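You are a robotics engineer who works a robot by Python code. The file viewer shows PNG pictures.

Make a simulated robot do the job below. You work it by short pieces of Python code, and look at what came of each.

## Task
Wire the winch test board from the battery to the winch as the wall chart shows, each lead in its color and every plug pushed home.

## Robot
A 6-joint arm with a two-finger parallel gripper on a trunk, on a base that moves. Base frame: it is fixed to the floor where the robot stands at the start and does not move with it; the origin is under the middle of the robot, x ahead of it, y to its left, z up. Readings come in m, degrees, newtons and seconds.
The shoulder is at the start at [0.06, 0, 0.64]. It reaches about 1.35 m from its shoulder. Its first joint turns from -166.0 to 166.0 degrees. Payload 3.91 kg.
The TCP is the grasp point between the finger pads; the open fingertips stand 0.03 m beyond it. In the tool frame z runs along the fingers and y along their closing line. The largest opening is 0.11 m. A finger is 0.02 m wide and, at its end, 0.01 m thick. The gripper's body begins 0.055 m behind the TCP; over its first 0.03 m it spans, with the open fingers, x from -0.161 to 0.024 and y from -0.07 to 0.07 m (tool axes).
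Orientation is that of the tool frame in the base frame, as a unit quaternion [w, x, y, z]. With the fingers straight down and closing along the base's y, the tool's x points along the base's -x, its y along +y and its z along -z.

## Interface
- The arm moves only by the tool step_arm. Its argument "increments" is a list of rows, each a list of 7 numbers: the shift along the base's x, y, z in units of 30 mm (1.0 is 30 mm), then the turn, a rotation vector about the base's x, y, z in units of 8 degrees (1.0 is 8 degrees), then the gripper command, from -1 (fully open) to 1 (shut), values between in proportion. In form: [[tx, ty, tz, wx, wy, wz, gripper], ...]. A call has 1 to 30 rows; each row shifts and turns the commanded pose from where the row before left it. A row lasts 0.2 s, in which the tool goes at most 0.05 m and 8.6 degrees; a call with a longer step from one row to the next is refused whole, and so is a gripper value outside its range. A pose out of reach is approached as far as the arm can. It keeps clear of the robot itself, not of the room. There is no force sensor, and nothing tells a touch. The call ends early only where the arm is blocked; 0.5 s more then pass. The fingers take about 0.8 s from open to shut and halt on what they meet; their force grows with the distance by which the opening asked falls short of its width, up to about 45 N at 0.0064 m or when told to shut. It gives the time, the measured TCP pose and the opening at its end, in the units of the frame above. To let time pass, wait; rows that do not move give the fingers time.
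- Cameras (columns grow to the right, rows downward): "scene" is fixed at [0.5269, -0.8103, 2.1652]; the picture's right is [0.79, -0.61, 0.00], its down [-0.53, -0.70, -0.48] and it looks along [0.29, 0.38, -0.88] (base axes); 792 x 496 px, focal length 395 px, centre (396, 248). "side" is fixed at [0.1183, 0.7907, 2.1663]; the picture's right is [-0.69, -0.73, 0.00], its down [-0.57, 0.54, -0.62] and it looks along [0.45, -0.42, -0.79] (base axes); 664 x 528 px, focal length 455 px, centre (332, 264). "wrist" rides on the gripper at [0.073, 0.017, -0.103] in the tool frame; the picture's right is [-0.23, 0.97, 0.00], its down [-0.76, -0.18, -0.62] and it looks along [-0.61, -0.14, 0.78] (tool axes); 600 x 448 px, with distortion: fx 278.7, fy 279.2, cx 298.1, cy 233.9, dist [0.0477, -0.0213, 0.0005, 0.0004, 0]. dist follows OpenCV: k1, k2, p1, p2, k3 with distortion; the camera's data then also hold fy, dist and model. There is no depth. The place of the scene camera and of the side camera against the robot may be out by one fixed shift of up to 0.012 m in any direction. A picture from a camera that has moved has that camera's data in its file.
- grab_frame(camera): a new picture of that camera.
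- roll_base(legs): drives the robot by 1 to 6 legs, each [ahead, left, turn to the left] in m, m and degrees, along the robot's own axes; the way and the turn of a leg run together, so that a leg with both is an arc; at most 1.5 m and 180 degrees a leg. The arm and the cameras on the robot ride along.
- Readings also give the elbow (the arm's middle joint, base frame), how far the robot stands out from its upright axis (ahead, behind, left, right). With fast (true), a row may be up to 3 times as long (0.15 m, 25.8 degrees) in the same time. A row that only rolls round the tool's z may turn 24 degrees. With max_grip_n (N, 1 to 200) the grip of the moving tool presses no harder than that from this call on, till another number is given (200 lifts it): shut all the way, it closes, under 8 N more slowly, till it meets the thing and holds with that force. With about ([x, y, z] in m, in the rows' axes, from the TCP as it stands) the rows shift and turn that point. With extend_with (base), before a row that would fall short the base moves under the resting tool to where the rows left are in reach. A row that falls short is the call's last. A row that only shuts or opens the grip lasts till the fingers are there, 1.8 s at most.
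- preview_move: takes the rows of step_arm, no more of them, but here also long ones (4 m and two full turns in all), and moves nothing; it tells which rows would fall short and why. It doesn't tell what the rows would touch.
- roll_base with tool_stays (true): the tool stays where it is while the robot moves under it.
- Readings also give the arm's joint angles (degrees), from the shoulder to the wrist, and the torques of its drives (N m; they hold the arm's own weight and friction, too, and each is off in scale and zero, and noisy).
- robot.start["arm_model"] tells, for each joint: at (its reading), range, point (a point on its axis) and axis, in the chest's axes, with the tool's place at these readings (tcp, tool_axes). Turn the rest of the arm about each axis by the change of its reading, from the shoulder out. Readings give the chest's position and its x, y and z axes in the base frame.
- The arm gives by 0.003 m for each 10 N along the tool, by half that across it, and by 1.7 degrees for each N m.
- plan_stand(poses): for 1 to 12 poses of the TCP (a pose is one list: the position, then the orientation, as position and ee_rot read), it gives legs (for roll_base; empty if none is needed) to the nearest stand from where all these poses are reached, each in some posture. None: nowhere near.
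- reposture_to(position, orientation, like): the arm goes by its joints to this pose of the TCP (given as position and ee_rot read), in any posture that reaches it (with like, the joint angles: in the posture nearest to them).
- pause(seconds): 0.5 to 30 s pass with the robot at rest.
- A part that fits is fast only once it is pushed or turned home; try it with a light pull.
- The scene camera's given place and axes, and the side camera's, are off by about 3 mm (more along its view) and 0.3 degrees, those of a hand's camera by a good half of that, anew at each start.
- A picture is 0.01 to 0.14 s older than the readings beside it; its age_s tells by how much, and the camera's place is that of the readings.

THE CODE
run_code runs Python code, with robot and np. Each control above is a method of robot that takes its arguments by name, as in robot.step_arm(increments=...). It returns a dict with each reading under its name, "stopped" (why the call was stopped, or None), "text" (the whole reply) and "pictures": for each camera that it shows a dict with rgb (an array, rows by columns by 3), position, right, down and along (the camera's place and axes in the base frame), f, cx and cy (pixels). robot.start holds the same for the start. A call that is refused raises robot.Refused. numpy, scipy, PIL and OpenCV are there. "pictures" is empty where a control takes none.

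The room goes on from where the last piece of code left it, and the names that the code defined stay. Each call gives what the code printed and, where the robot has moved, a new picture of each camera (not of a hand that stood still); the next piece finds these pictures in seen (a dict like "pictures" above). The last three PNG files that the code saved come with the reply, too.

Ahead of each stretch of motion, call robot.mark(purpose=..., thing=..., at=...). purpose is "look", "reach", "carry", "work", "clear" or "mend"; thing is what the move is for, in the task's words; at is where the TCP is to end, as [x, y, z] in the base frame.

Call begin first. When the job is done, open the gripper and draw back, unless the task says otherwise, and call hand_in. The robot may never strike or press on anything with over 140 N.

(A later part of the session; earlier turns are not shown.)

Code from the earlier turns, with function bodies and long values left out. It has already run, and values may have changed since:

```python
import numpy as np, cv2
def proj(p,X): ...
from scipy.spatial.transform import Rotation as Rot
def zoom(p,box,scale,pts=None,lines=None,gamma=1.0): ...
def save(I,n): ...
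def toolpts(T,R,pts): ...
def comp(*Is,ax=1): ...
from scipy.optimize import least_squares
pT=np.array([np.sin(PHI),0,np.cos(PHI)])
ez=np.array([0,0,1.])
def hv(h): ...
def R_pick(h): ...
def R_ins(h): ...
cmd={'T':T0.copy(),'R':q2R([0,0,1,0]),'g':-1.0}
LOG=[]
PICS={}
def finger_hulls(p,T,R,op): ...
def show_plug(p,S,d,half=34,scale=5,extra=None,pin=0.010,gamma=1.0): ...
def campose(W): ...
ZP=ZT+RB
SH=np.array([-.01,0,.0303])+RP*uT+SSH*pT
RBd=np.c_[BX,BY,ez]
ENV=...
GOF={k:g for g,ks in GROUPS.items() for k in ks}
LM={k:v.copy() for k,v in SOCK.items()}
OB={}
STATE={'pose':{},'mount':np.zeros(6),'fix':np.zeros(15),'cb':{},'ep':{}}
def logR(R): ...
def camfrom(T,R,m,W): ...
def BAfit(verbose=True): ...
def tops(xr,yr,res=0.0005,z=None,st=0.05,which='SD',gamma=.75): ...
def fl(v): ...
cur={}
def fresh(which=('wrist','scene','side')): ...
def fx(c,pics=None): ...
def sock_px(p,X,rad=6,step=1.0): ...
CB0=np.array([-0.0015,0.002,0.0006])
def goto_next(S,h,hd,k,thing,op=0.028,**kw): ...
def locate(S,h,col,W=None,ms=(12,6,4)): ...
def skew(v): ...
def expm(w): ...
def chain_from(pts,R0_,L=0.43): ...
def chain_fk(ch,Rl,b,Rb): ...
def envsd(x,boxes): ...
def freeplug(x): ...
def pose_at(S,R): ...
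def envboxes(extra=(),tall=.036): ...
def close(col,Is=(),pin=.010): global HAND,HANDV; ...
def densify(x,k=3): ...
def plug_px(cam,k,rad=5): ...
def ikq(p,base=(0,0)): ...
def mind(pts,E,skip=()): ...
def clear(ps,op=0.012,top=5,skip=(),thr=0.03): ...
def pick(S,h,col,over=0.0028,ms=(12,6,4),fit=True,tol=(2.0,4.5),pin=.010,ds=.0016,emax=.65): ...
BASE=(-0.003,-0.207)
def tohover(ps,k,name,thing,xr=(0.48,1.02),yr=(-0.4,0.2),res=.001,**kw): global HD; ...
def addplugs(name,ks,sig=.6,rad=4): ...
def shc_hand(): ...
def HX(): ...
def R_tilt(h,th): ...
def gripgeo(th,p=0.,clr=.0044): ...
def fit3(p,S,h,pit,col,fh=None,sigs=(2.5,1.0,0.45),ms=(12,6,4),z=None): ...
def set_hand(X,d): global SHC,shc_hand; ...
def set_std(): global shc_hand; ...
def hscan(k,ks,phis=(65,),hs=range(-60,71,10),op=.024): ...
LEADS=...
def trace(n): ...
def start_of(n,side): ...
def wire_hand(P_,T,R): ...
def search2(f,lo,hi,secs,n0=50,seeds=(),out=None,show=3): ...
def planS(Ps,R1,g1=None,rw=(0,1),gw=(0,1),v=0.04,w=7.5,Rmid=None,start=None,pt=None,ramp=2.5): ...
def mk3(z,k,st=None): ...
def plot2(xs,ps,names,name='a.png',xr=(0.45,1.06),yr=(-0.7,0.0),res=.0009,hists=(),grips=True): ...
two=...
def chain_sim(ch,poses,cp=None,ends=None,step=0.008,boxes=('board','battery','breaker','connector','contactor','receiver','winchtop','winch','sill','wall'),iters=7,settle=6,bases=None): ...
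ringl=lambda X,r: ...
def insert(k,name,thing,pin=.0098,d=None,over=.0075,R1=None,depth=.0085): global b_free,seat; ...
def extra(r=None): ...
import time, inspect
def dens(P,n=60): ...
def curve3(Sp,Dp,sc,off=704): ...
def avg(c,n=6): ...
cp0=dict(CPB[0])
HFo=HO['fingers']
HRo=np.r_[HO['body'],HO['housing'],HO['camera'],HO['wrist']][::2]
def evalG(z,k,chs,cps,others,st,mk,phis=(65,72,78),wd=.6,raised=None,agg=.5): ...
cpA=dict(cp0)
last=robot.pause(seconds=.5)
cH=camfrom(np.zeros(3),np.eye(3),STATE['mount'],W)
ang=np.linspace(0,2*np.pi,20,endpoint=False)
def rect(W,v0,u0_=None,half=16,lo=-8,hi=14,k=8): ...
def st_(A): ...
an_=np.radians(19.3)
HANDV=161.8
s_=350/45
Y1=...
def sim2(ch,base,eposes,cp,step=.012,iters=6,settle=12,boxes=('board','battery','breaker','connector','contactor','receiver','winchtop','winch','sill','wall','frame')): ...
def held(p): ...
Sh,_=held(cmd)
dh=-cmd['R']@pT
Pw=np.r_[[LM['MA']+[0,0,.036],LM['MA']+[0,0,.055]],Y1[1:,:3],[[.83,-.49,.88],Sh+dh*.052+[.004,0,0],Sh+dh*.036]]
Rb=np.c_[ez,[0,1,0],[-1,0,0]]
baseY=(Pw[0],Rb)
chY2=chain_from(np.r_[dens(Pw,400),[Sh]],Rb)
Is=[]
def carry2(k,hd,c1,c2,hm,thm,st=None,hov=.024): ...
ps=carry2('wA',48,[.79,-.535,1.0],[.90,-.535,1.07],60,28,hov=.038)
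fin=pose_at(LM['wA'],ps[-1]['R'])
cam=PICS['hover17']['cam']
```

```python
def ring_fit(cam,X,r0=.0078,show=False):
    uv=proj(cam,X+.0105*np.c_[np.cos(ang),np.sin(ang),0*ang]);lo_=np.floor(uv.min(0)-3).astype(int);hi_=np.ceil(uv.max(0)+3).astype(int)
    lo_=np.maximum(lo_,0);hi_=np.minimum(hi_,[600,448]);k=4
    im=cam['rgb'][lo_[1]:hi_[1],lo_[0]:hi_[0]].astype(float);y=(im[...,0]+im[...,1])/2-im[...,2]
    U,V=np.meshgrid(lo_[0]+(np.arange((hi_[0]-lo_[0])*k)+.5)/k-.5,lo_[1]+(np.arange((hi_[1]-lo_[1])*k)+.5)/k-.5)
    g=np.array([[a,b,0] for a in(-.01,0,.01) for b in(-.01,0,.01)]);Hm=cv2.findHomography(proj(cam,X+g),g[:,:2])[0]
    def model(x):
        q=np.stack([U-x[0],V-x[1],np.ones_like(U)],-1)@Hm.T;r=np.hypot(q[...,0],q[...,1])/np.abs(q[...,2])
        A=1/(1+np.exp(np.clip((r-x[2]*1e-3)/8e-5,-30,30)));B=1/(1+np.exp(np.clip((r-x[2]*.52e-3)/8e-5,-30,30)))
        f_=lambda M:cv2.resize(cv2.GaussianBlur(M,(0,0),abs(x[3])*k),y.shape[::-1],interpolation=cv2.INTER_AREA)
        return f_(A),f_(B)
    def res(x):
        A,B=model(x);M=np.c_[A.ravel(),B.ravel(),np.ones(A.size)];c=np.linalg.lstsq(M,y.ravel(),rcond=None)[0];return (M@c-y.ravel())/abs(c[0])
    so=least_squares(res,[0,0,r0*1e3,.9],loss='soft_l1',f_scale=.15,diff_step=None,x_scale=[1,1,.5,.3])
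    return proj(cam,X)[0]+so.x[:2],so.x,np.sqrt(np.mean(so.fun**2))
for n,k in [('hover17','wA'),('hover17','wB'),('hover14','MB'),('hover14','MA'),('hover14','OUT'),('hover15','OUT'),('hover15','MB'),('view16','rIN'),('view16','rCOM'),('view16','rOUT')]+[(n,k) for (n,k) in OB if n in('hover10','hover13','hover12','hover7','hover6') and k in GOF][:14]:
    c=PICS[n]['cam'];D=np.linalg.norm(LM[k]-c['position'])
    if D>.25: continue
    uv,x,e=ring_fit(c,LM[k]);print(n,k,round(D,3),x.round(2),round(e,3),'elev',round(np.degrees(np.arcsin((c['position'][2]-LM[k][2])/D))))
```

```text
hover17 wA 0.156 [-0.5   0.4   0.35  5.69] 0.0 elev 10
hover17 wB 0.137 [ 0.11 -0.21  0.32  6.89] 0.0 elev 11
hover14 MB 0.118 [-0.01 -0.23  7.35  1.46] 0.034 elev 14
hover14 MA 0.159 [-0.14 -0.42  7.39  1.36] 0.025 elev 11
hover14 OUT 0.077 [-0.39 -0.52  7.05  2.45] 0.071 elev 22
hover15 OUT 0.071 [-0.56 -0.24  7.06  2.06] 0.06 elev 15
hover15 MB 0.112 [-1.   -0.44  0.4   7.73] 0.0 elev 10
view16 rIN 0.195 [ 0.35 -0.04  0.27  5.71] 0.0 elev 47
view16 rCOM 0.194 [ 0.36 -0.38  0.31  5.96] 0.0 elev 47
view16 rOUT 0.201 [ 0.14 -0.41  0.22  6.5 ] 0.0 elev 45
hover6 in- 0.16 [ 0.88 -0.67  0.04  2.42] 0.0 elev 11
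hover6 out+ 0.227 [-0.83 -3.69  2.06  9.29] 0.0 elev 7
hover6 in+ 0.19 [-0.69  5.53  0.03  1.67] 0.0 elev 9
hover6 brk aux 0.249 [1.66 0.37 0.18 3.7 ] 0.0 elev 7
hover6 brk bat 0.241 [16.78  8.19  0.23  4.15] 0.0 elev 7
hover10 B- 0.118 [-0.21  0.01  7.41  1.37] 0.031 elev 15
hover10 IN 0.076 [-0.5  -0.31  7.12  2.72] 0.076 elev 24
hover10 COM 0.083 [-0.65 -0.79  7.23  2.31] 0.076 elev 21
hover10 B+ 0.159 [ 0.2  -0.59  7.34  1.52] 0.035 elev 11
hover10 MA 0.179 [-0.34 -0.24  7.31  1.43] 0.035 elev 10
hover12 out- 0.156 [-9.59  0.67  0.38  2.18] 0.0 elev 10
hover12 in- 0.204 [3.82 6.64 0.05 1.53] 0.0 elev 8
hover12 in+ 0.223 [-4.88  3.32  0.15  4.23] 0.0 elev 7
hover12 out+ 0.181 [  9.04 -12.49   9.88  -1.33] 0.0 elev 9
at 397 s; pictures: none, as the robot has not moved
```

```python
s=inspect.getsource(ring_fit).replace('/abs(c[0])','/(3*y.std())').replace('r0=.0078','r0=.0074').replace('r0*1e3,.9]','r0*1e3,1.4]');exec(s)
for n,k in [('hover17','wA'),('hover17','wB'),('hover14','MB'),('hover14','MA'),('hover15','MB'),('view16','rIN'),('view16','rCOM'),('view16','rOUT')]+[(n,k) for (n,k) in OB if n in('hover10','hover13','hover12','hover7','hover5','hover4','hover3') and k in GOF][:24]:
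    c=PICS[n]['cam'];D=np.linalg.norm(LM[k]-c['position'])
    if D>.2 or D<.1: continue
    uv,x,e=ring_fit(c,LM[k])
    if e<.15: print(n,k,round(D,3),x.round(2),round(e,3),'elev',round(np.degrees(np.arcsin((c['position'][2]-LM[k][2])/D))))
```

```text
hover14 MB 0.118 [-0.02 -0.23  7.38  1.39] 0.042 elev 14
hover14 MA 0.159 [-0.13 -0.42  7.45  1.3 ] 0.044 elev 11
hover15 MB 0.112 [-0.48  0.02  7.37  1.51] 0.097 elev 10
view16 rIN 0.195 [ 0.06 -0.01  7.22  1.3 ] 0.144 elev 47
view16 rCOM 0.194 [ 0.09 -0.08  7.22  1.34] 0.14 elev 47
hover4 brk aux 0.158 [-0.75 -0.19  7.32  1.25] 0.057 elev 11
hover10 B- 0.118 [-0.21  0.01  7.44  1.32] 0.037 elev 15
hover10 B+ 0.159 [ 0.2  -0.58  7.5   1.36] 0.061 elev 11
hover10 MA 0.179 [-0.35 -0.24  7.4   1.33] 0.058 elev 10
hover13 IN 0.114 [ 0.1  -0.13  7.23  1.46] 0.048 elev 14
hover13 COM 0.118 [-0.28 -0.18  7.22  1.41] 0.047 elev 14
at 397 s; pictures: none, as the robot has not moved
```

```python
cam=PICS['hover17']['cam'];uv,c,dd=sock_px(cam,LM['wA'],4);OB[('hover17','wA')]=(uv,.3);OFFS=BAfit();d,sg=OFFS('hover17','wA',shc_hand());print(d*1e3,sg*1e3,LM['wA'],LM['wB'],(LM['wA']@RBd),(LM['wB']@RBd))
cur['side']=avg('side',8);Xs=LM['wA']-d;pD=fx('D');u,v=proj(pD,LM['wA'])[0]
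A=zoom(pD,(u-14,v-20,u+16,v+8),24,None,None,.55);B=zoom(pD,(u-14,v-20,u+16,v+8),24,[LM['wA'],LM['wB'],Xs,Xs-[0,0,.009],Xs+[0,0,.027]],None,.55)
save(comp(A,B),'a.png')
W=PICS['hover17']['wrist'];save(st_(rect(W,164.5,half=14,lo=-5,hi=9)),'b.png')
```

```text
BA rms 0.81 mount [ 1.9  0.1 -3.9 -1.9 -3.7 -2. ] cb [-2.   1.3  0.5] ep [ 0.7 -0.  -1.2] bad []
[  2.0642   0.508  -38.0981] [0.7478 0.6371 0.1885] [ 1.0037 -0.5216  0.9811] [ 1.0078 -0.5614  0.9811] [ 0.9453 -0.6211  0.9811] [ 0.9454 -0.6612  0.9811]
at 397 s; pictures: a.png, b.png
```

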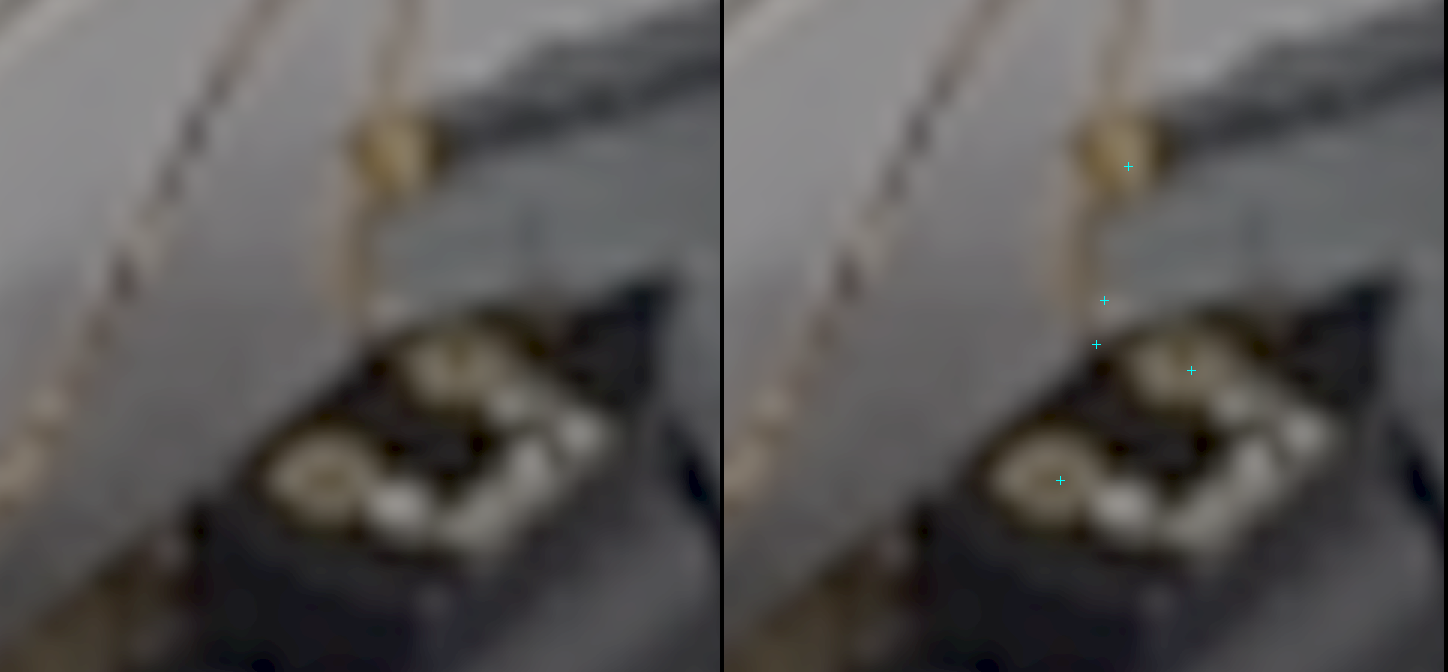

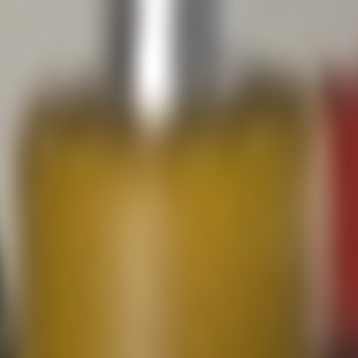

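```python
ok=insert('wA','hover17','yellow plug in winch A');print(ok,[extra(L['r'])[0] for L in LOG[-3:]])
```

```text
d [  2.1   0.5 -38.1]
half n 8 t 399.0 err mm [-4.4  2.7  3.3] deg [ 0.4   0.09 -0.29] open 0.0112 q [30.6, 34.9, 0.0, 61.9, 72.0, 77.4, -92.8] tq [0.8, -51.92, 1.27, -14.6, -0.54, -0.25, 0.37] 
lag 3.7
home n 4 t 399.8 err mm [-5.1  0.   5.8] deg [ 0.53 -0.2  -0.27] open 0.0112 q [30.6, 34.9, 0.0, 62.6, 72.6, 77.1, -93.7] tq [-0.68, -45.88, 0.85, -11.04, -1.81, -0.47, 0.32] 
gap -0.4
pull n 4 t 400.7 err mm [-3.8  0.8 -1.6] deg [0.02 0.86 0.01] open 0.0112 q [30.6, 35.0, 0.0, 61.9, 71.3, 77.5, -92.5] tq [-1.91, -64.79, 0.98, -22.58, 2.6, -0.95, 0.28] 
gap in pull 0.1
True [array([10.99,  5.59]), array([16.99,  9.14]), array([-1.81, -2.39])]
at 401 s; pictures: scene, wrist, side, a.png
```

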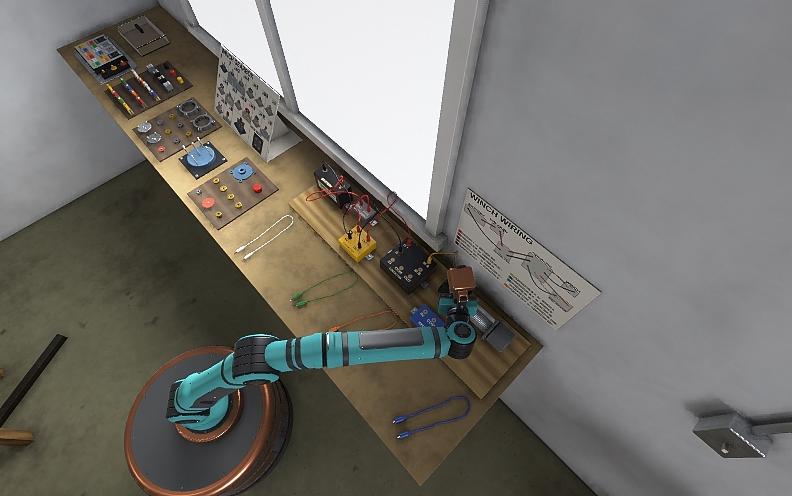

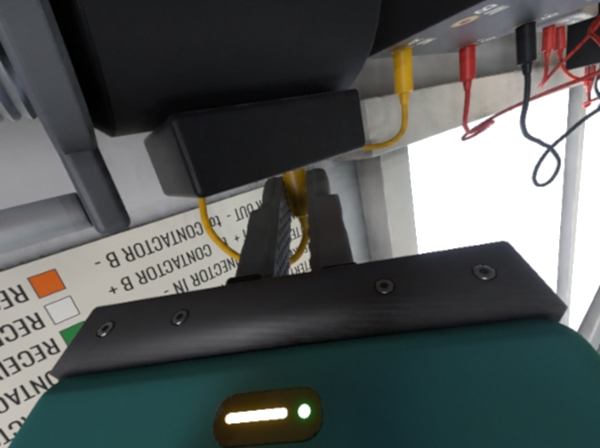

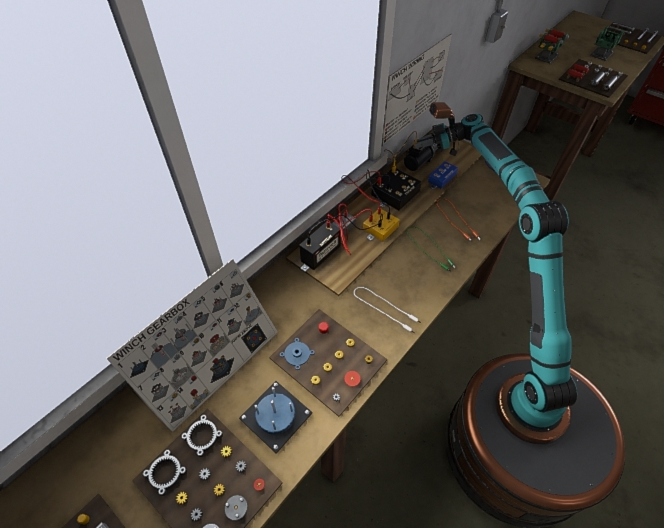

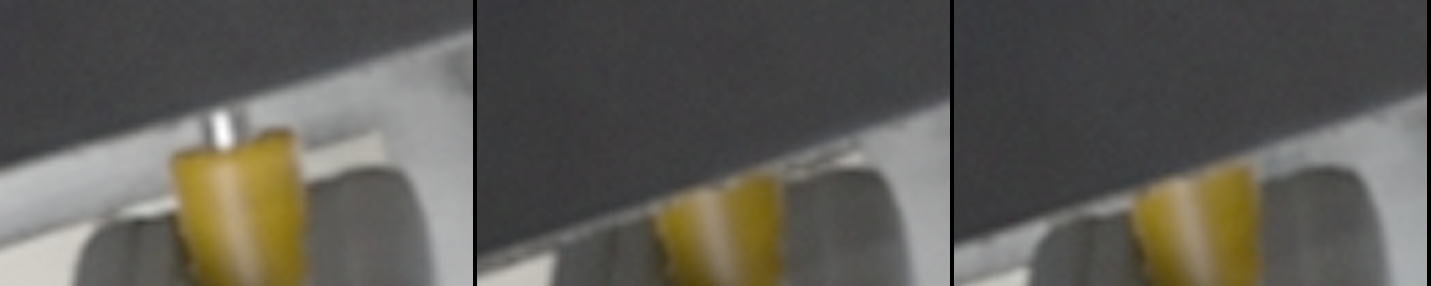

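```python
save(comp(zoom(dict(cH,rgb=PICS['hover17']['wrist']['rgb']),(270,155,325,240),7,gamma=.55),zoom(dict(cH,rgb=cur['wrist']['rgb']),(270,155,325,240),7,gamma=.55)),'a.png')
fresh();save(tops((.53,.87),(-.9,-.66),.0005,st=.05),'b.png')
set_std();hscan('MB',[],(65,));hscan('wB',['MB'],(65,72,78))
```

```text
MB 65 -60:-5(bod/lug B-) -50:-4(bod/lug B-) -40:-2(cam/tactor) -30:11(cam/tactor) -20:ok! -10:ok! 0:ok 10:ok 20:ok 30:ok 40:1(cam/ceiver) 50:-5(cam/ceiver) 60:-6(bod/winch) 70:-11(bod/nchtop)
wB 65 -60:-3(fin/lug wA) -50:-3(fin/lug wA) -40:-6(fin/lug wA) -30:-2(fin/lug wA) -20:0(fin/lug wA) -10:1(fin/nchtop) 0:1(fin/nchtop) 10:1(fin/nchtop) 20:1(fin/nchtop) 30:1(fin/nchtop) 40:1(fin/nchtop) 50:1(fin/nchtop) 60:1(fin/nchtop) 70:1(fin/nchtop)
wB 72 -60:-4(cam/lug MB) -50:-3(fin/lug wA) -40:-5(fin/lug wA) -30:-2(fin/lug wA) -20:1(fin/lug wA)! -10:3(fin/lug wA) 0:8(fin/lug wA) 10:ok 20:ok 30:ok 40:ok 50:ok 60:ok 70:3(cam/winch)
wB 78 -60:-4(cam/lug MB) -50:-4(fin/lug wA) -40:-5(fin/lug wA) -30:-3(fin/lug wA)! -20:0(fin/lug wA)! -10:3(fin/lug wA) 0:8(fin/lug wA) 10:ok 20:ok 30:ok 40:ok 50:ok 60:ok 70:-1(cam/winch)
at 401 s; pictures: a.png, b.png
```

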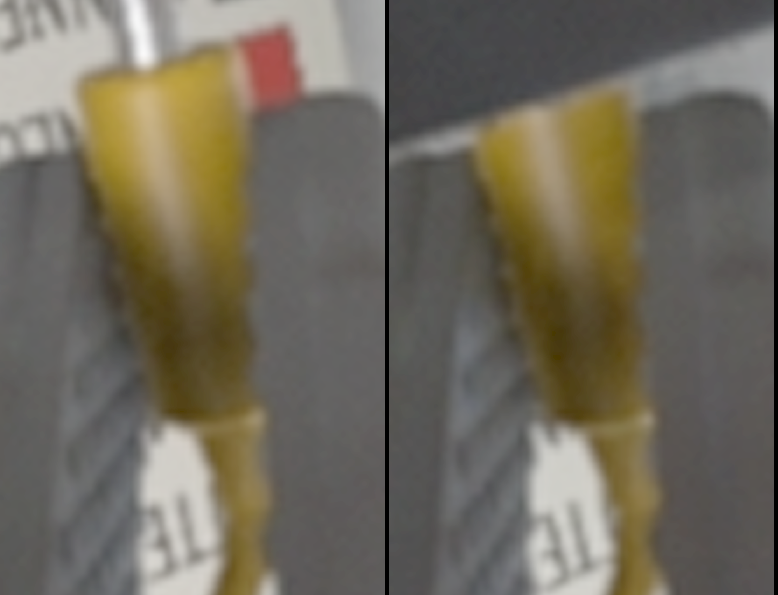

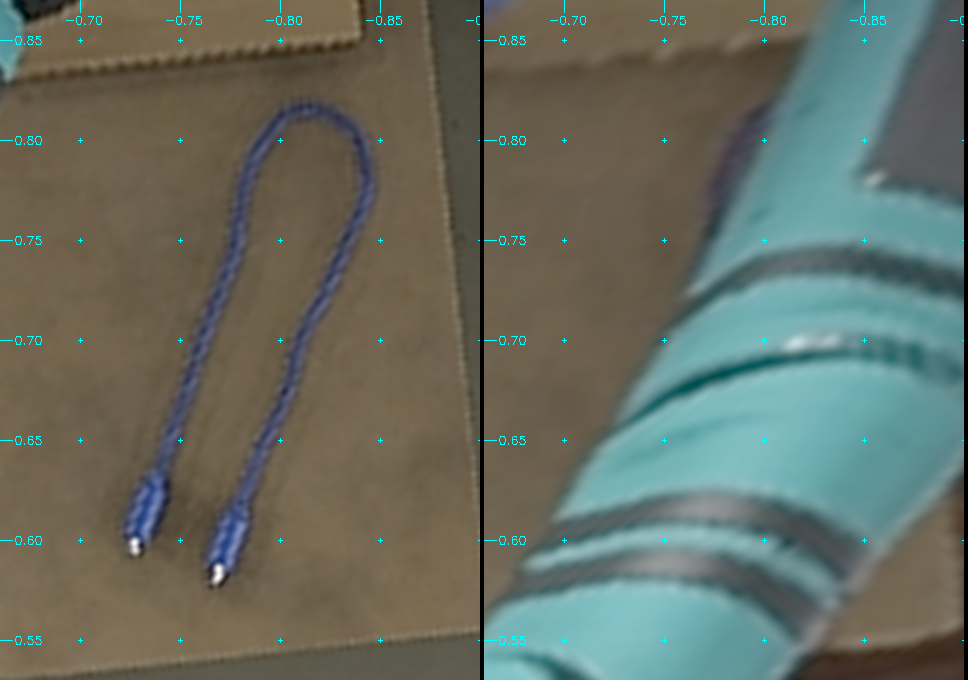

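```python
ENV['winchtop']=ENV['winchtop'][:5]+(.982,)
LEADS['blue']=((.603,-.729),-17,[(.69,-.760),(.73,-.774),(.77,-.781),(.80,-.792),(.817,-.813),(.805,-.835),(.775,-.843),(.74,-.829),(.70,-.811),(.67,-.800)],(.589,-.770),-19)
def graspF(x,ks,phis=(65,72,78),others=(),raised=None,fl_ok=True):
    """grip on the free plug: wants it flat on open bench (or board), clear of edges and other leads"""
    S,h,pit=freeplug(x);S=x[-1];E=envboxes(ks);best=(-1,);Pw=densify(x[:-3],2);Et=dict(E,table=ENV['table'])
    if raised is not None: Pw=np.r_[Pw,raised]
    onb=S[2]>.874 and S[2]<.885;ub=(S@RBd)[0];ur=((S+hv(h)*.027)@RBd)[0]
    if S[2]>.885: return (-.03,0)
    for j,ph in enumerate(phis):
        th=ph-90+min(pit,15);R=R_tilt(h,th);T=S-R@gripgeo(ph-90)[0];F=toolpts(T,R,HFo)
        me=min(ub,ur)-.765 if onb else .757-(F[F[:,2]<.876]@RBd)[:,0].max() if (F[:,2]<.876).any() else 0
        mo=mind(F,{k:v for k,v in E.items() if k!='board'});mr=mind(toolpts(T,R,HRo),Et);mw=wire_hand(Pw,T,R)+.012
        m=min(me,mo,mr,mw,.028)-.002*j-.0006*max(0,abs(pit)-2)
        q=ikq({'T':T,'R':R},BASE)
        if q is None or q[1]>111 or abs(h)>140: m=min(m,0)
        if m>best[0]: best=(m,ph,round(th),np.round([me,mo,mr,mw],3))
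    m=min(best[0],ub-.475)
    if len(others): m=min(m,np.linalg.norm(others[:,:2]-(S+hv(h)*.017)[:2],axis=1).min()-.014)
    return (m,)+best[1:]
graspG=graspF
others=trace('orange');cpS=[dict(cp0),dict(cp0,tw=6.,mu=.9),dict(cp0,tw=12.,al=.75,mu=.55)]
RES={}
for side in 'LR':
    ch,st=start_of('blue',side)
    f=lambda z,ch=ch,st=st:evalG(z,'MB',[ch]*3,cpS,others,st,mk3,agg=.6)
    lo=[.56,-.84,.94,.62,-.80,.98,.78,-.68,1.0,-40,0,2];hi=[.76,-.55,1.12,.88,-.45,1.18,.96,-.38,1.13,40,55,30]
    RES[side]=search2(f,lo,hi,130,n0=30,seeds=[[.66,-.72,.96,.75,-.66,1.0,.84,-.58,1.01,0,10,16]],show=4)
save(comp(*[plot2(RES[s][0][2],RES[s][0][3],['orange','blue'],yr=(-.88,-.28),grips=False) for s in 'LR']),'a.png')
```

```text
L 0.42
n 347
  0.015 0.021 20 [ 0.64 -0.57  0.95  0.8  -0.5   0.98  0.82 -0.39  1.06 -4.05 29.34 12.45] [(array([ 0.744, -0.623,  0.865]), 43, 11), (array([ 0.742, -0.631,  0.865]), 39, 11), (array([ 0.743, -0.629,  0.865]), 41, 10)]
  0.014 0.02 20 [ 0.56 -0.58  1.01  0.85 -0.49  0.99  0.78 -0.41  1.06 -0.7  26.86 10.21] [(array([ 0.743, -0.624,  0.865]), 42, 11), (array([ 0.741, -0.632,  0.865]), 37, 11), (array([ 0.742, -0.63 ,  0.865]), 39, 10)]
  0.014 0.021 21 [ 0.68 -0.61  0.94  0.81 -0.49  0.99  0.81 -0.39  1.05  6.51 39.49  4.59] [(array([ 0.744, -0.626,  0.865]), 43, 11), (array([ 0.738, -0.628,  0.865]), 35, 11), (array([ 0.742, -0.631,  0.865]), 39, 10)]
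  0.014 0.02 20 [ 0.66 -0.55  0.99  0.81 -0.45  0.98  0.83 -0.4   1.07 -9.26 26.93 11.16] [(array([ 0.742, -0.619,  0.865]), 41, 12), (array([ 0.74 , -0.626,  0.865]), 37, 11), (array([ 0.741, -0.624,  0.865]), 39, 10)]
L 0.42
n 430
  0.013 0.019 21 [ 0.67 -0.68  0.98  0.77 -0.66  1.02  0.85 -0.6   1.02 10.53 10.9  15.97] [(array([ 0.76 , -0.616,  0.865]), 55, 16), (array([ 0.76 , -0.618,  0.865]), 52, 16), (array([ 0.765, -0.626,  0.865]), 53, 16)]
  0.013 0.019 21 [ 0.58 -0.65  0.99  0.82 -0.65  1.01  0.86 -0.61  1.03 -2.96  6.29 17.24] [(array([ 0.764, -0.617,  0.865]), 57, 16), (array([ 0.761, -0.619,  0.865]), 53, 17), (array([ 0.765, -0.628,  0.865]), 53, 16)]
  0.013 0.019 21 [ 0.61 -0.68  0.95  0.83 -0.65  1.05  0.85 -0.62  1.01 11.27  8.85 17.96] [(array([ 0.766, -0.614,  0.865]), 61, 12), (array([ 0.754, -0.607,  0.865]), 62, 1), (array([ 0.767, -0.623,  0.865]), 55, 16)]
  0.013 0.019 22 [ 0.69 -0.68  0.98  0.79 -0.71  0.99  0.84 -0.63  1.   27.79 12.73 19.8 ] [(array([ 0.764, -0.617,  0.865]), 57, 16), (array([ 0.762, -0.619,  0.865]), 53, 17), (array([ 0.766, -0.629,  0.865]), 54, 16)]
at 401 s; pictures: a.png
```

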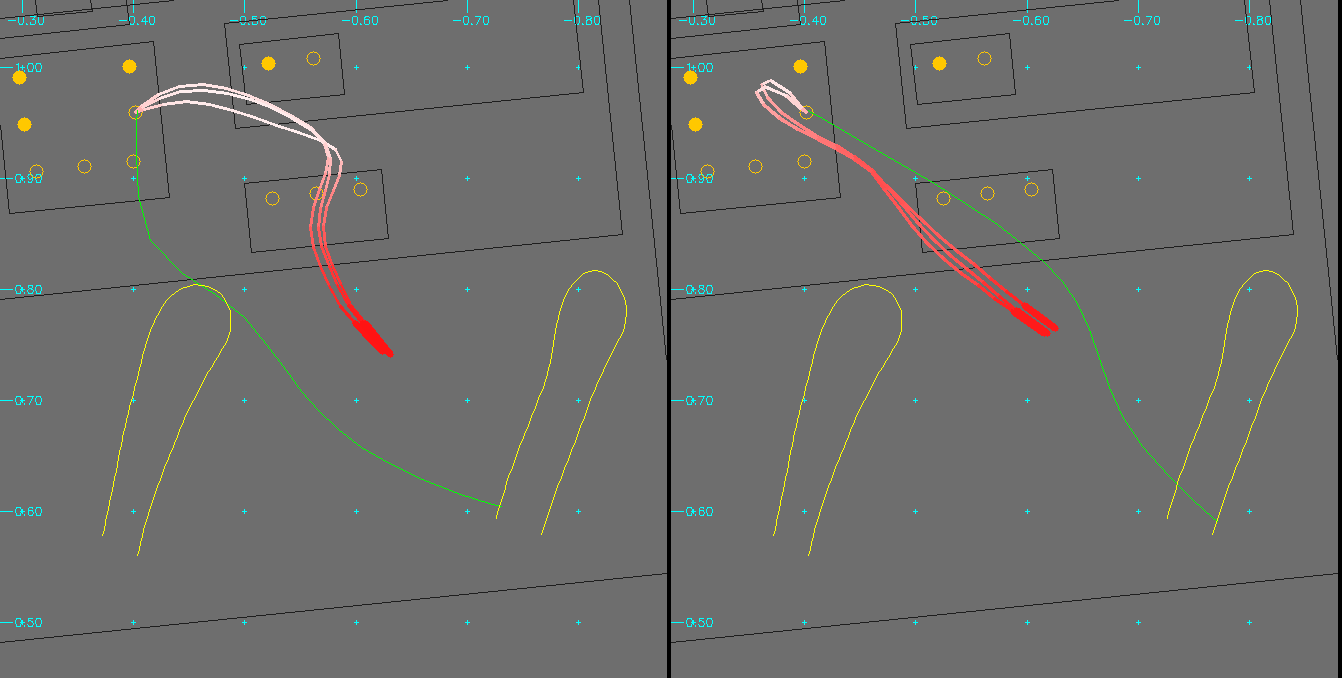

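```python
ch,st=start_of('blue','L');f=lambda z:evalG(z,'MB',[ch]*3,cpS,others,st,mk3,agg=.6)
cands=[[.65,-.63,.97,.76,-.52,1.01,.86,-.42,1.04,-2,25,12],[.66,-.66,.97,.77,-.56,1.02,.87,-.45,1.04,-2,22,12],[.64,-.60,.97,.76,-.49,1.01,.85,-.41,1.04,-2,28,10],[.66,-.68,.97,.78,-.60,1.02,.88,-.48,1.04,0,20,14]]
R_=[];Is=[]
for z in cands:
    o=f(np.array(z));R_.append(o);print(round(o[0],3),round(o[3],3),len(o[2]),[freeplug(x) for x in o[1] or []],[ikq(p,BASE)[1] for p in o[2]][-9:],clear(o[2][2:],.012,3))
for o in R_[:2]:
    x,_,hist=chain_sim(ch,[dict(st)]+o[2],cp0,step=.016,iters=5,settle=4);Is.append(plot2(hist[::4],o[2],['orange'],yr=(-.88,-.28),grips=False))
save(comp(*Is),'a.png')
```

```text
L 0.42
0.008 0.014 20 [(array([ 0.759, -0.622,  0.865]), 35, 21), (array([ 0.742, -0.642,  0.865]), 36, 10), (array([ 0.743, -0.644,  0.865]), 37, 7)] [57, 51, 46, 41, 37, 35, 33, 31, 31] [(('fingers', 'contactor'), 26, 17), (('fingers', 'plug MA'), 30, 17)]
-0.005 0.001 20 [(array([ 0.761, -0.644,  0.865]), 35, 18), (array([ 0.744, -0.66 ,  0.865]), 36, 7), (array([ 0.745, -0.665,  0.865]), 35, 5)] [60, 54, 48, 43, 38, 35, 33, 31, 31] [(('fingers', 'contactor'), 26, 17), (('fingers', 'plug MA'), 30, 17)]
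0.01 0.016 20 [(array([ 0.757, -0.61 ,  0.865]), 33, 22), (array([ 0.74 , -0.633,  0.865]), 35, 11), (array([ 0.74 , -0.631,  0.865]), 37, 9)] [54, 49, 43, 38, 35, 32, 30, 29, 29] [(('fingers', 'contactor'), 26, 17)]
-0.013 -0.007 20 [(array([ 0.762, -0.675,  0.865]), 24, 6), (array([ 0.747, -0.677,  0.865]), 35, 5), (array([ 0.767, -0.676,  0.865]), 23, 3)] [63, 57, 52, 46, 41, 38, 35, 34, 33] [(('fingers', 'contactor'), 26, 17), (('fingers', 'plug MA'), 30, 17)]
at 401 s; pictures: a.png
```

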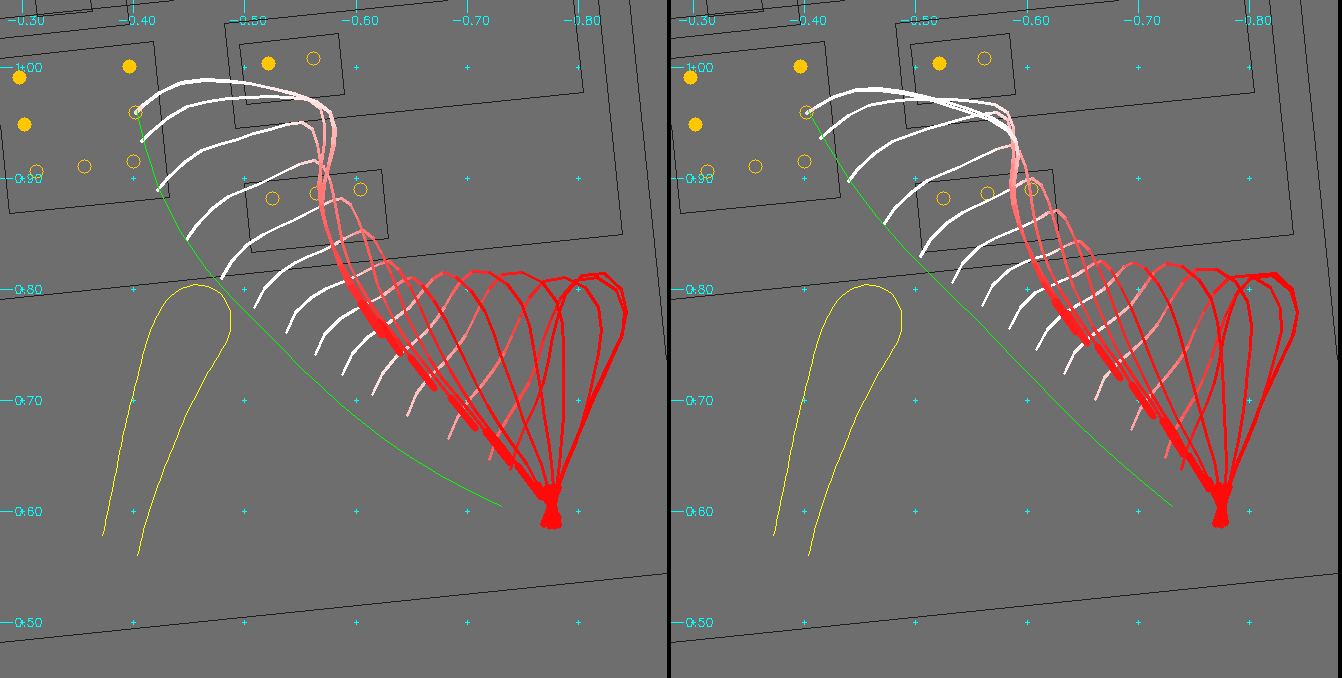

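```python
zB=np.array(cands[2]);set_std()
S=np.array([.603,-.729,ZP]);h=-17
ok=goto_next(S,h,48,'wA','left plug of the blue lead',op=.026,back=.07,rw=(.2,1))
if ok:
    S,h,e,cam,T,R=locate(S,h,'blue');print(S,h,e)
    fh=finger_hulls(cur['wrist'],*campose(cur['wrist']),last['opening']);print(fit3(cam,S,h,0,'blue',fh)[:4])
    save(show_plug(cam,S,hv(h),44,7),'a.png');bx=two(np.array([1.0,-.48,.98]),half=45,sc=350/45,name='b.png')
```

```text
20 [(('fingers', 'plug wA'), 1, 0), (('fingers', 'winchtop'), 7, 0), (('fingers', 'winch'), 27, 0)] at grip [(('fingers', 'table'), 0, 0), (('housing', 'table'), 19, 0)]
open n 1 t 401.3 err mm [-3.8  0.8  1. ] deg [-0.23  0.57 -0.07] open 0.0261 q [30.6, 34.9, 0.0, 61.7, 71.2, 77.4, -92.7] tq [-0.6, -62.36, 1.15, -19.6, 1.49, -0.15, 0.33] 
pre n 20 t 405.7 err mm [-5.9  2.5  0.7] deg [-0.27  0.39  0.11] open 0.0261 q [40.3, 26.1, 0.0, 71.3, -10.5, 105.4, -24.4] tq [-1.4, -53.87, 0.88, -19.32, -0.1, 0.33, 0.32] 
[ 0.5993 -0.7272  0.866 ] -19.84068730187783 0.3632199079535309
(array([ 0.6014, -0.7279,  0.866 ]), np.float64(-16.545984331327052), np.float64(33.653485036848146), 0.31013055861376276)
at 406 s; pictures: scene, wrist, side, a.png, b.png
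```

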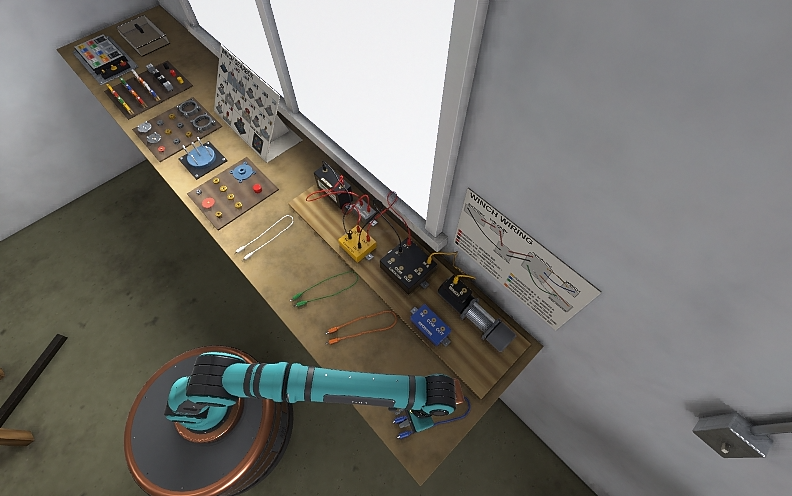

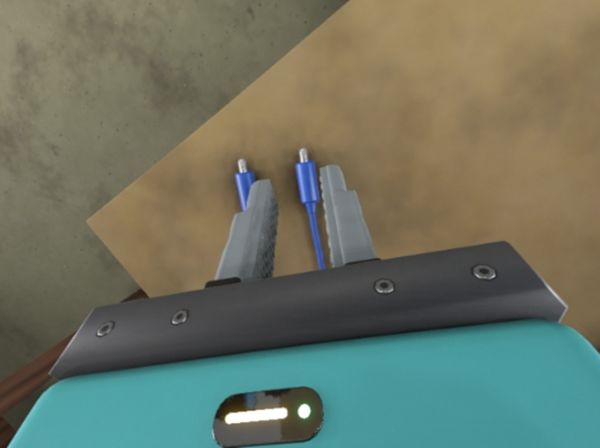

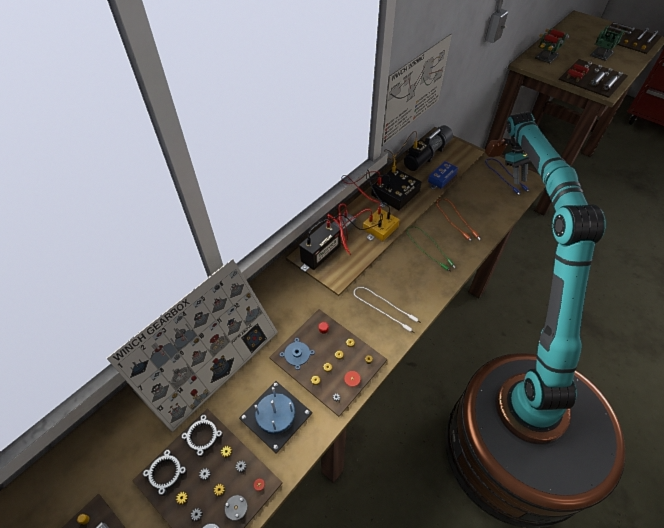

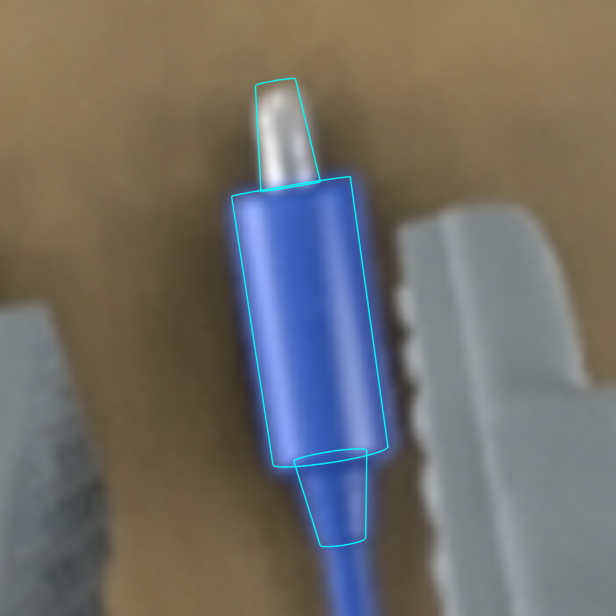

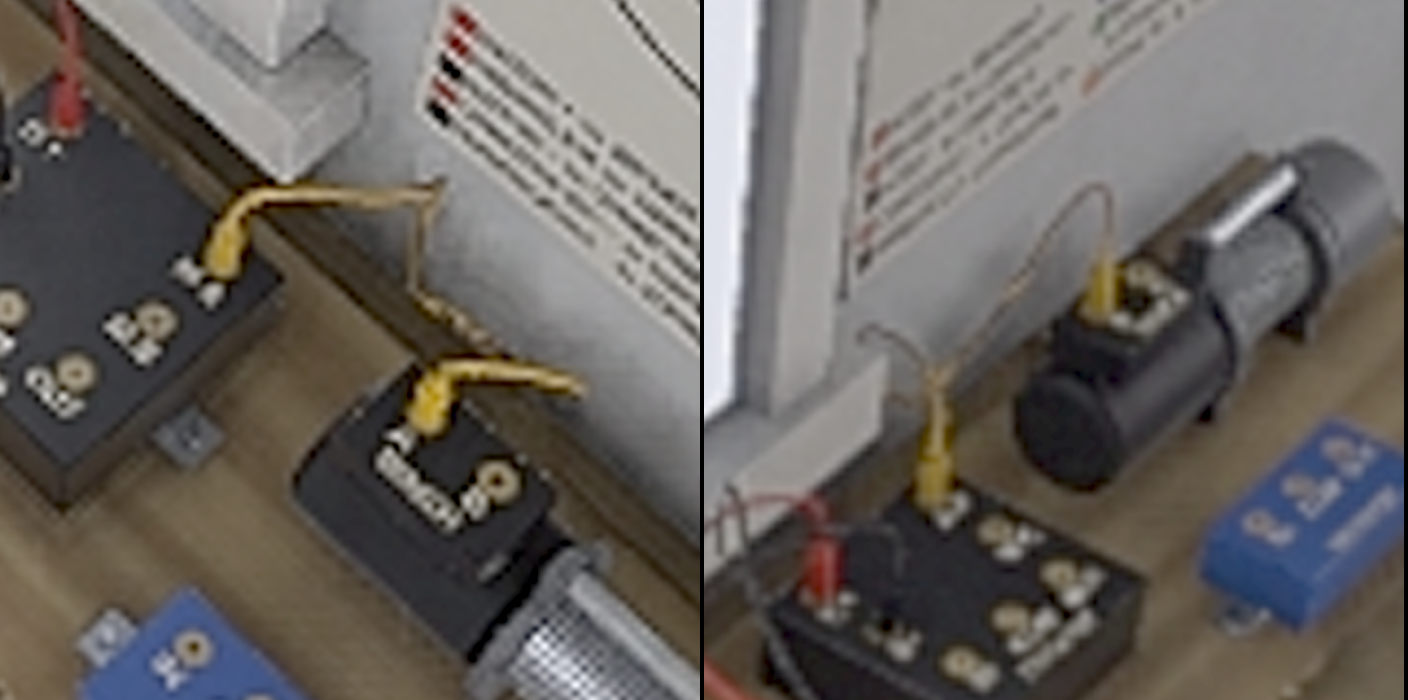

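```python
robot.mark(purpose='reach',thing='left plug of the blue lead',at=fl(S-R_pick(h)@SH))
ok=pick(S,h,'blue',fit=False,over=.0024);print(ok)
if ok: HANDV-=1.2;save(st_(rect(cur['wrist'],HANDV+2,half=14,lo=-5,hi=9)),'b.png');Wpk=cur['wrist']
```

```text
plug [ 0.5993 -0.7272  0.866 ] -19.8 0
[(('fingers', 'table'), -2, 0), (('housing', 'table'), 17, 0)]
down n 5 t 407.0 err mm [-5.3  1.2  2.6] deg [0.07 0.55 0.04] open 0.026 q [40.4, 27.0, 0.0, 74.8, -9.2, 101.8, -20.9] tq [-0.56, -51.6, 0.94, -17.16, 0.09, 0.5, 0.34] 
at bottom: along 3.1 side 0.1 dh 0.5 e 0.55 corner z 0.8601
not closing
False
at 407 s; pictures: scene, wrist, side, a.png
```

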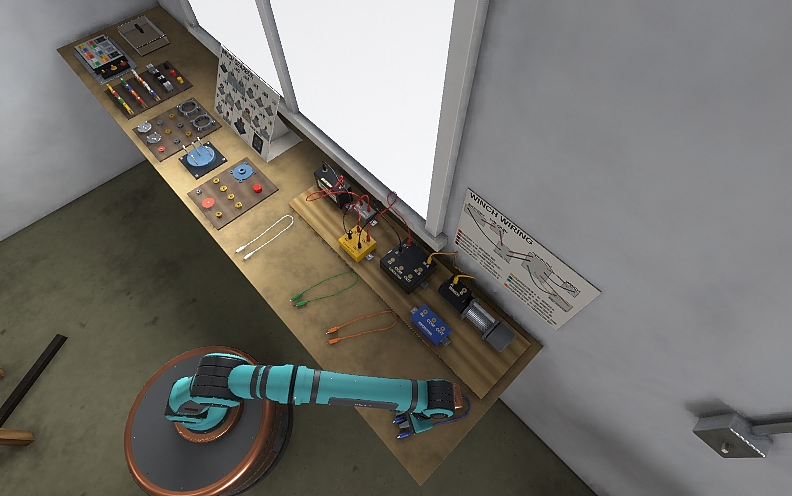

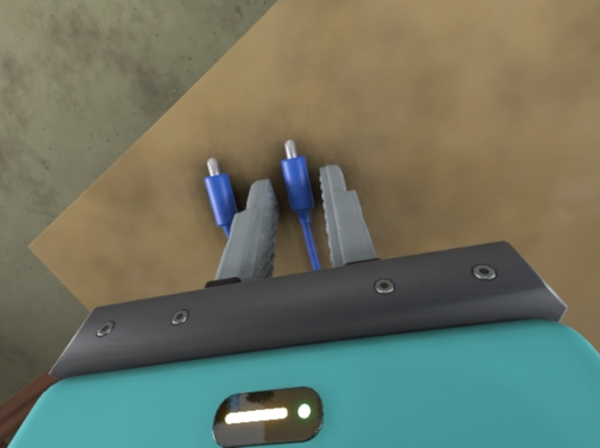

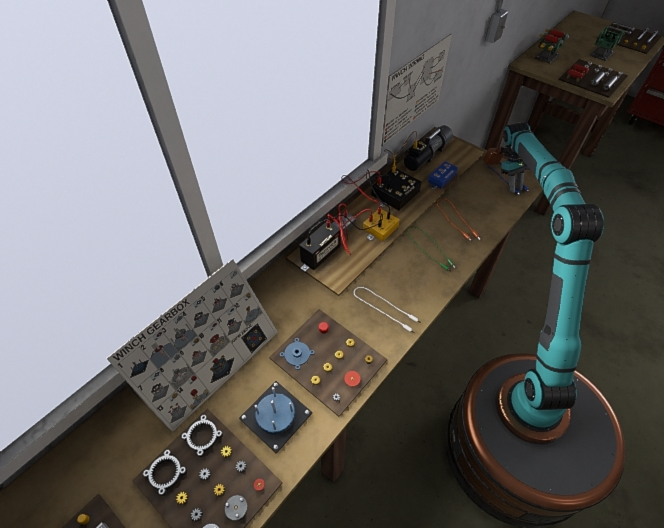

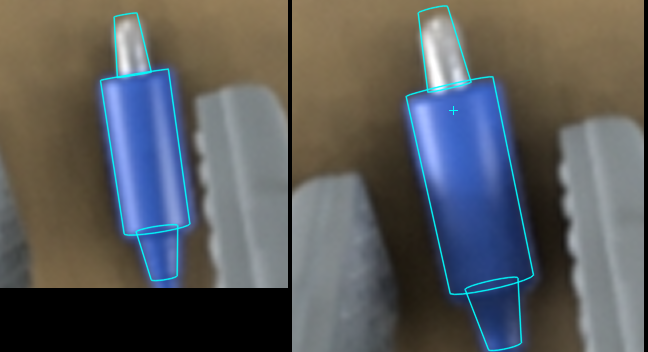

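```python
close('blue');print(extra());Wpk=cur['wrist']
cH=camfrom(np.zeros(3),np.eye(3),STATE['mount'],Wpk)
def chkhand(W,pin=.010):
    c=camfrom(np.zeros(3),np.eye(3),STATE['mount'],W);X=HX()
    return comp(show_plug(c,X,-pT,40,7,pin=pin,gamma=.7)[:,80:480],st_(rect(W,proj(c,X)[0,1],half=14,lo=-5,hi=9)))
HANDV-=1.2;save(chkhand(Wpk),'b.png');print(HANDV)
```

```text
close n 1 t 407.6 err mm [-5.5  2.5  1.4] deg [-0.14  0.13 -0.07] open 0.0108 q [40.4, 26.8, 0.0, 75.0, -8.9, 101.4, -20.9] tq [1.03, -49.61, 0.87, -16.63, -0.53, -0.33, 0.36] 
in hand [ 2.79 -0.37] 157.8
(array([4.33, 2.63]), 1.03)
156.629666356296
at 408 s; pictures: scene, wrist, side, a.png, b.png
```

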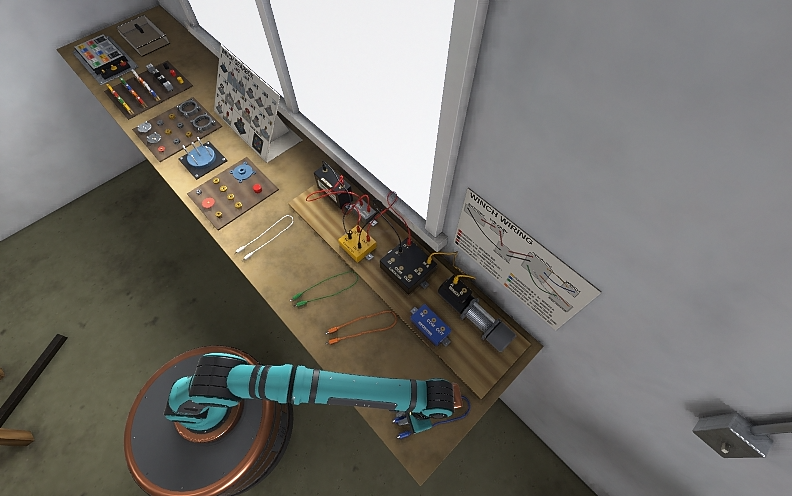

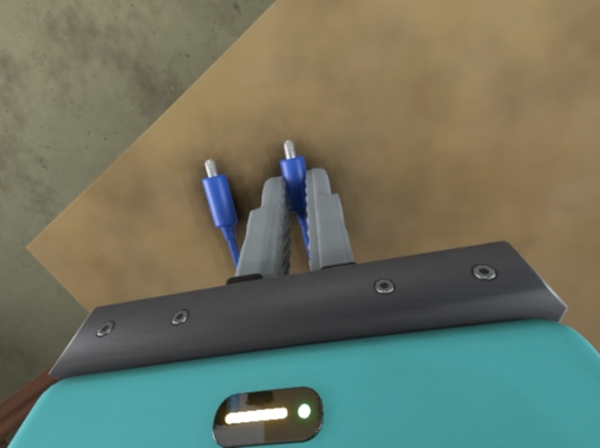

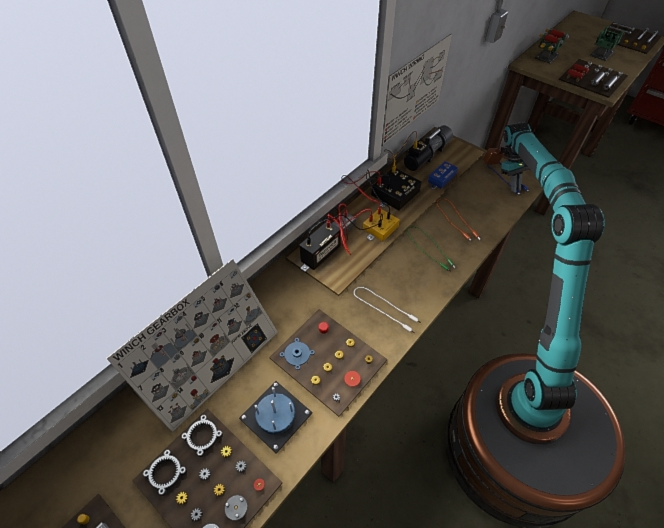

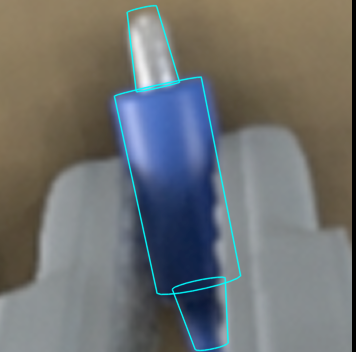

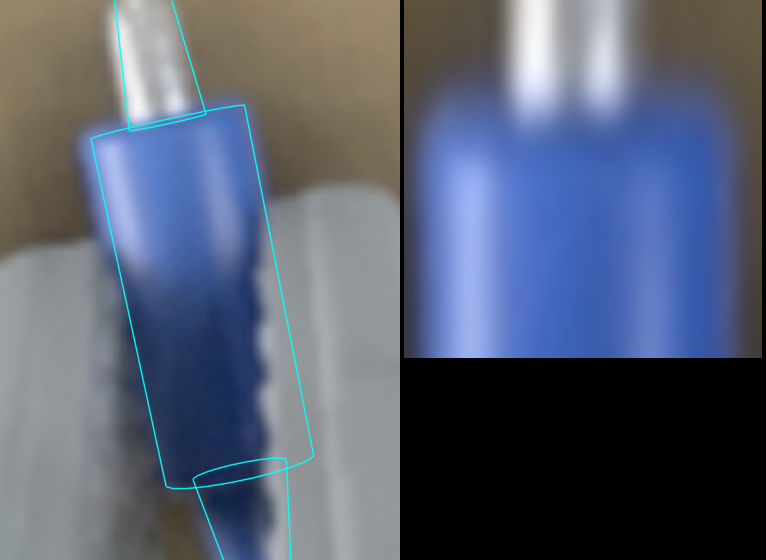

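```python
ps=mk3(zB,'MB')
if tohover(ps,'MB','hover18','blue plug to contactor M B',xr=(.55,1.08),yr=(-.85,-.3),res=.0009):
    I=addplugs('hover18',['B+','B-']);OFFS=BAfit();print([x*1e3 for x in OFFS('hover18','MB',shc_hand())],last['opening'])
    save(comp(chkhand(PICS['hover18']['wrist']),I),'c.png')
```

```text
hover18 n 20 t 412.0 err mm [-3.9  0.5  1.5] deg [ 0.41  0.53 -0.46] open 0.0107 q [18.4, 14.3, 0.0, 94.5, 71.2, 27.2, -81.6] tq [-0.91, -43.52, 1.11, -20.42, 0.78, -0.23, 0.29] 
BA rms 0.82 mount [ 1.8  0.  -3.9 -2.  -3.7 -2. ] cb [-2.2  1.3  0.6] ep [ 0.7  0.  -1.3] bad []
offset [  4.1   2.1 -23.3] +- [0.5 0.1 0.1]
hover18 B+ 1.58 [-0.1 -0.3]
hover18 B- 1.94 [-0.   0.7]
BA rms 0.82 mount [ 1.8  0.  -3.9 -1.9 -3.7 -2. ] cb [-2.2  1.3  0.6] ep [ 0.7  0.  -1.3] bad []
[array([  4.0757,   2.0607, -23.3048]), array([0.4993, 0.1274, 0.113 ])] 0.0107
at 412 s; pictures: scene, wrist, side, a.png, b.png, c.png
```

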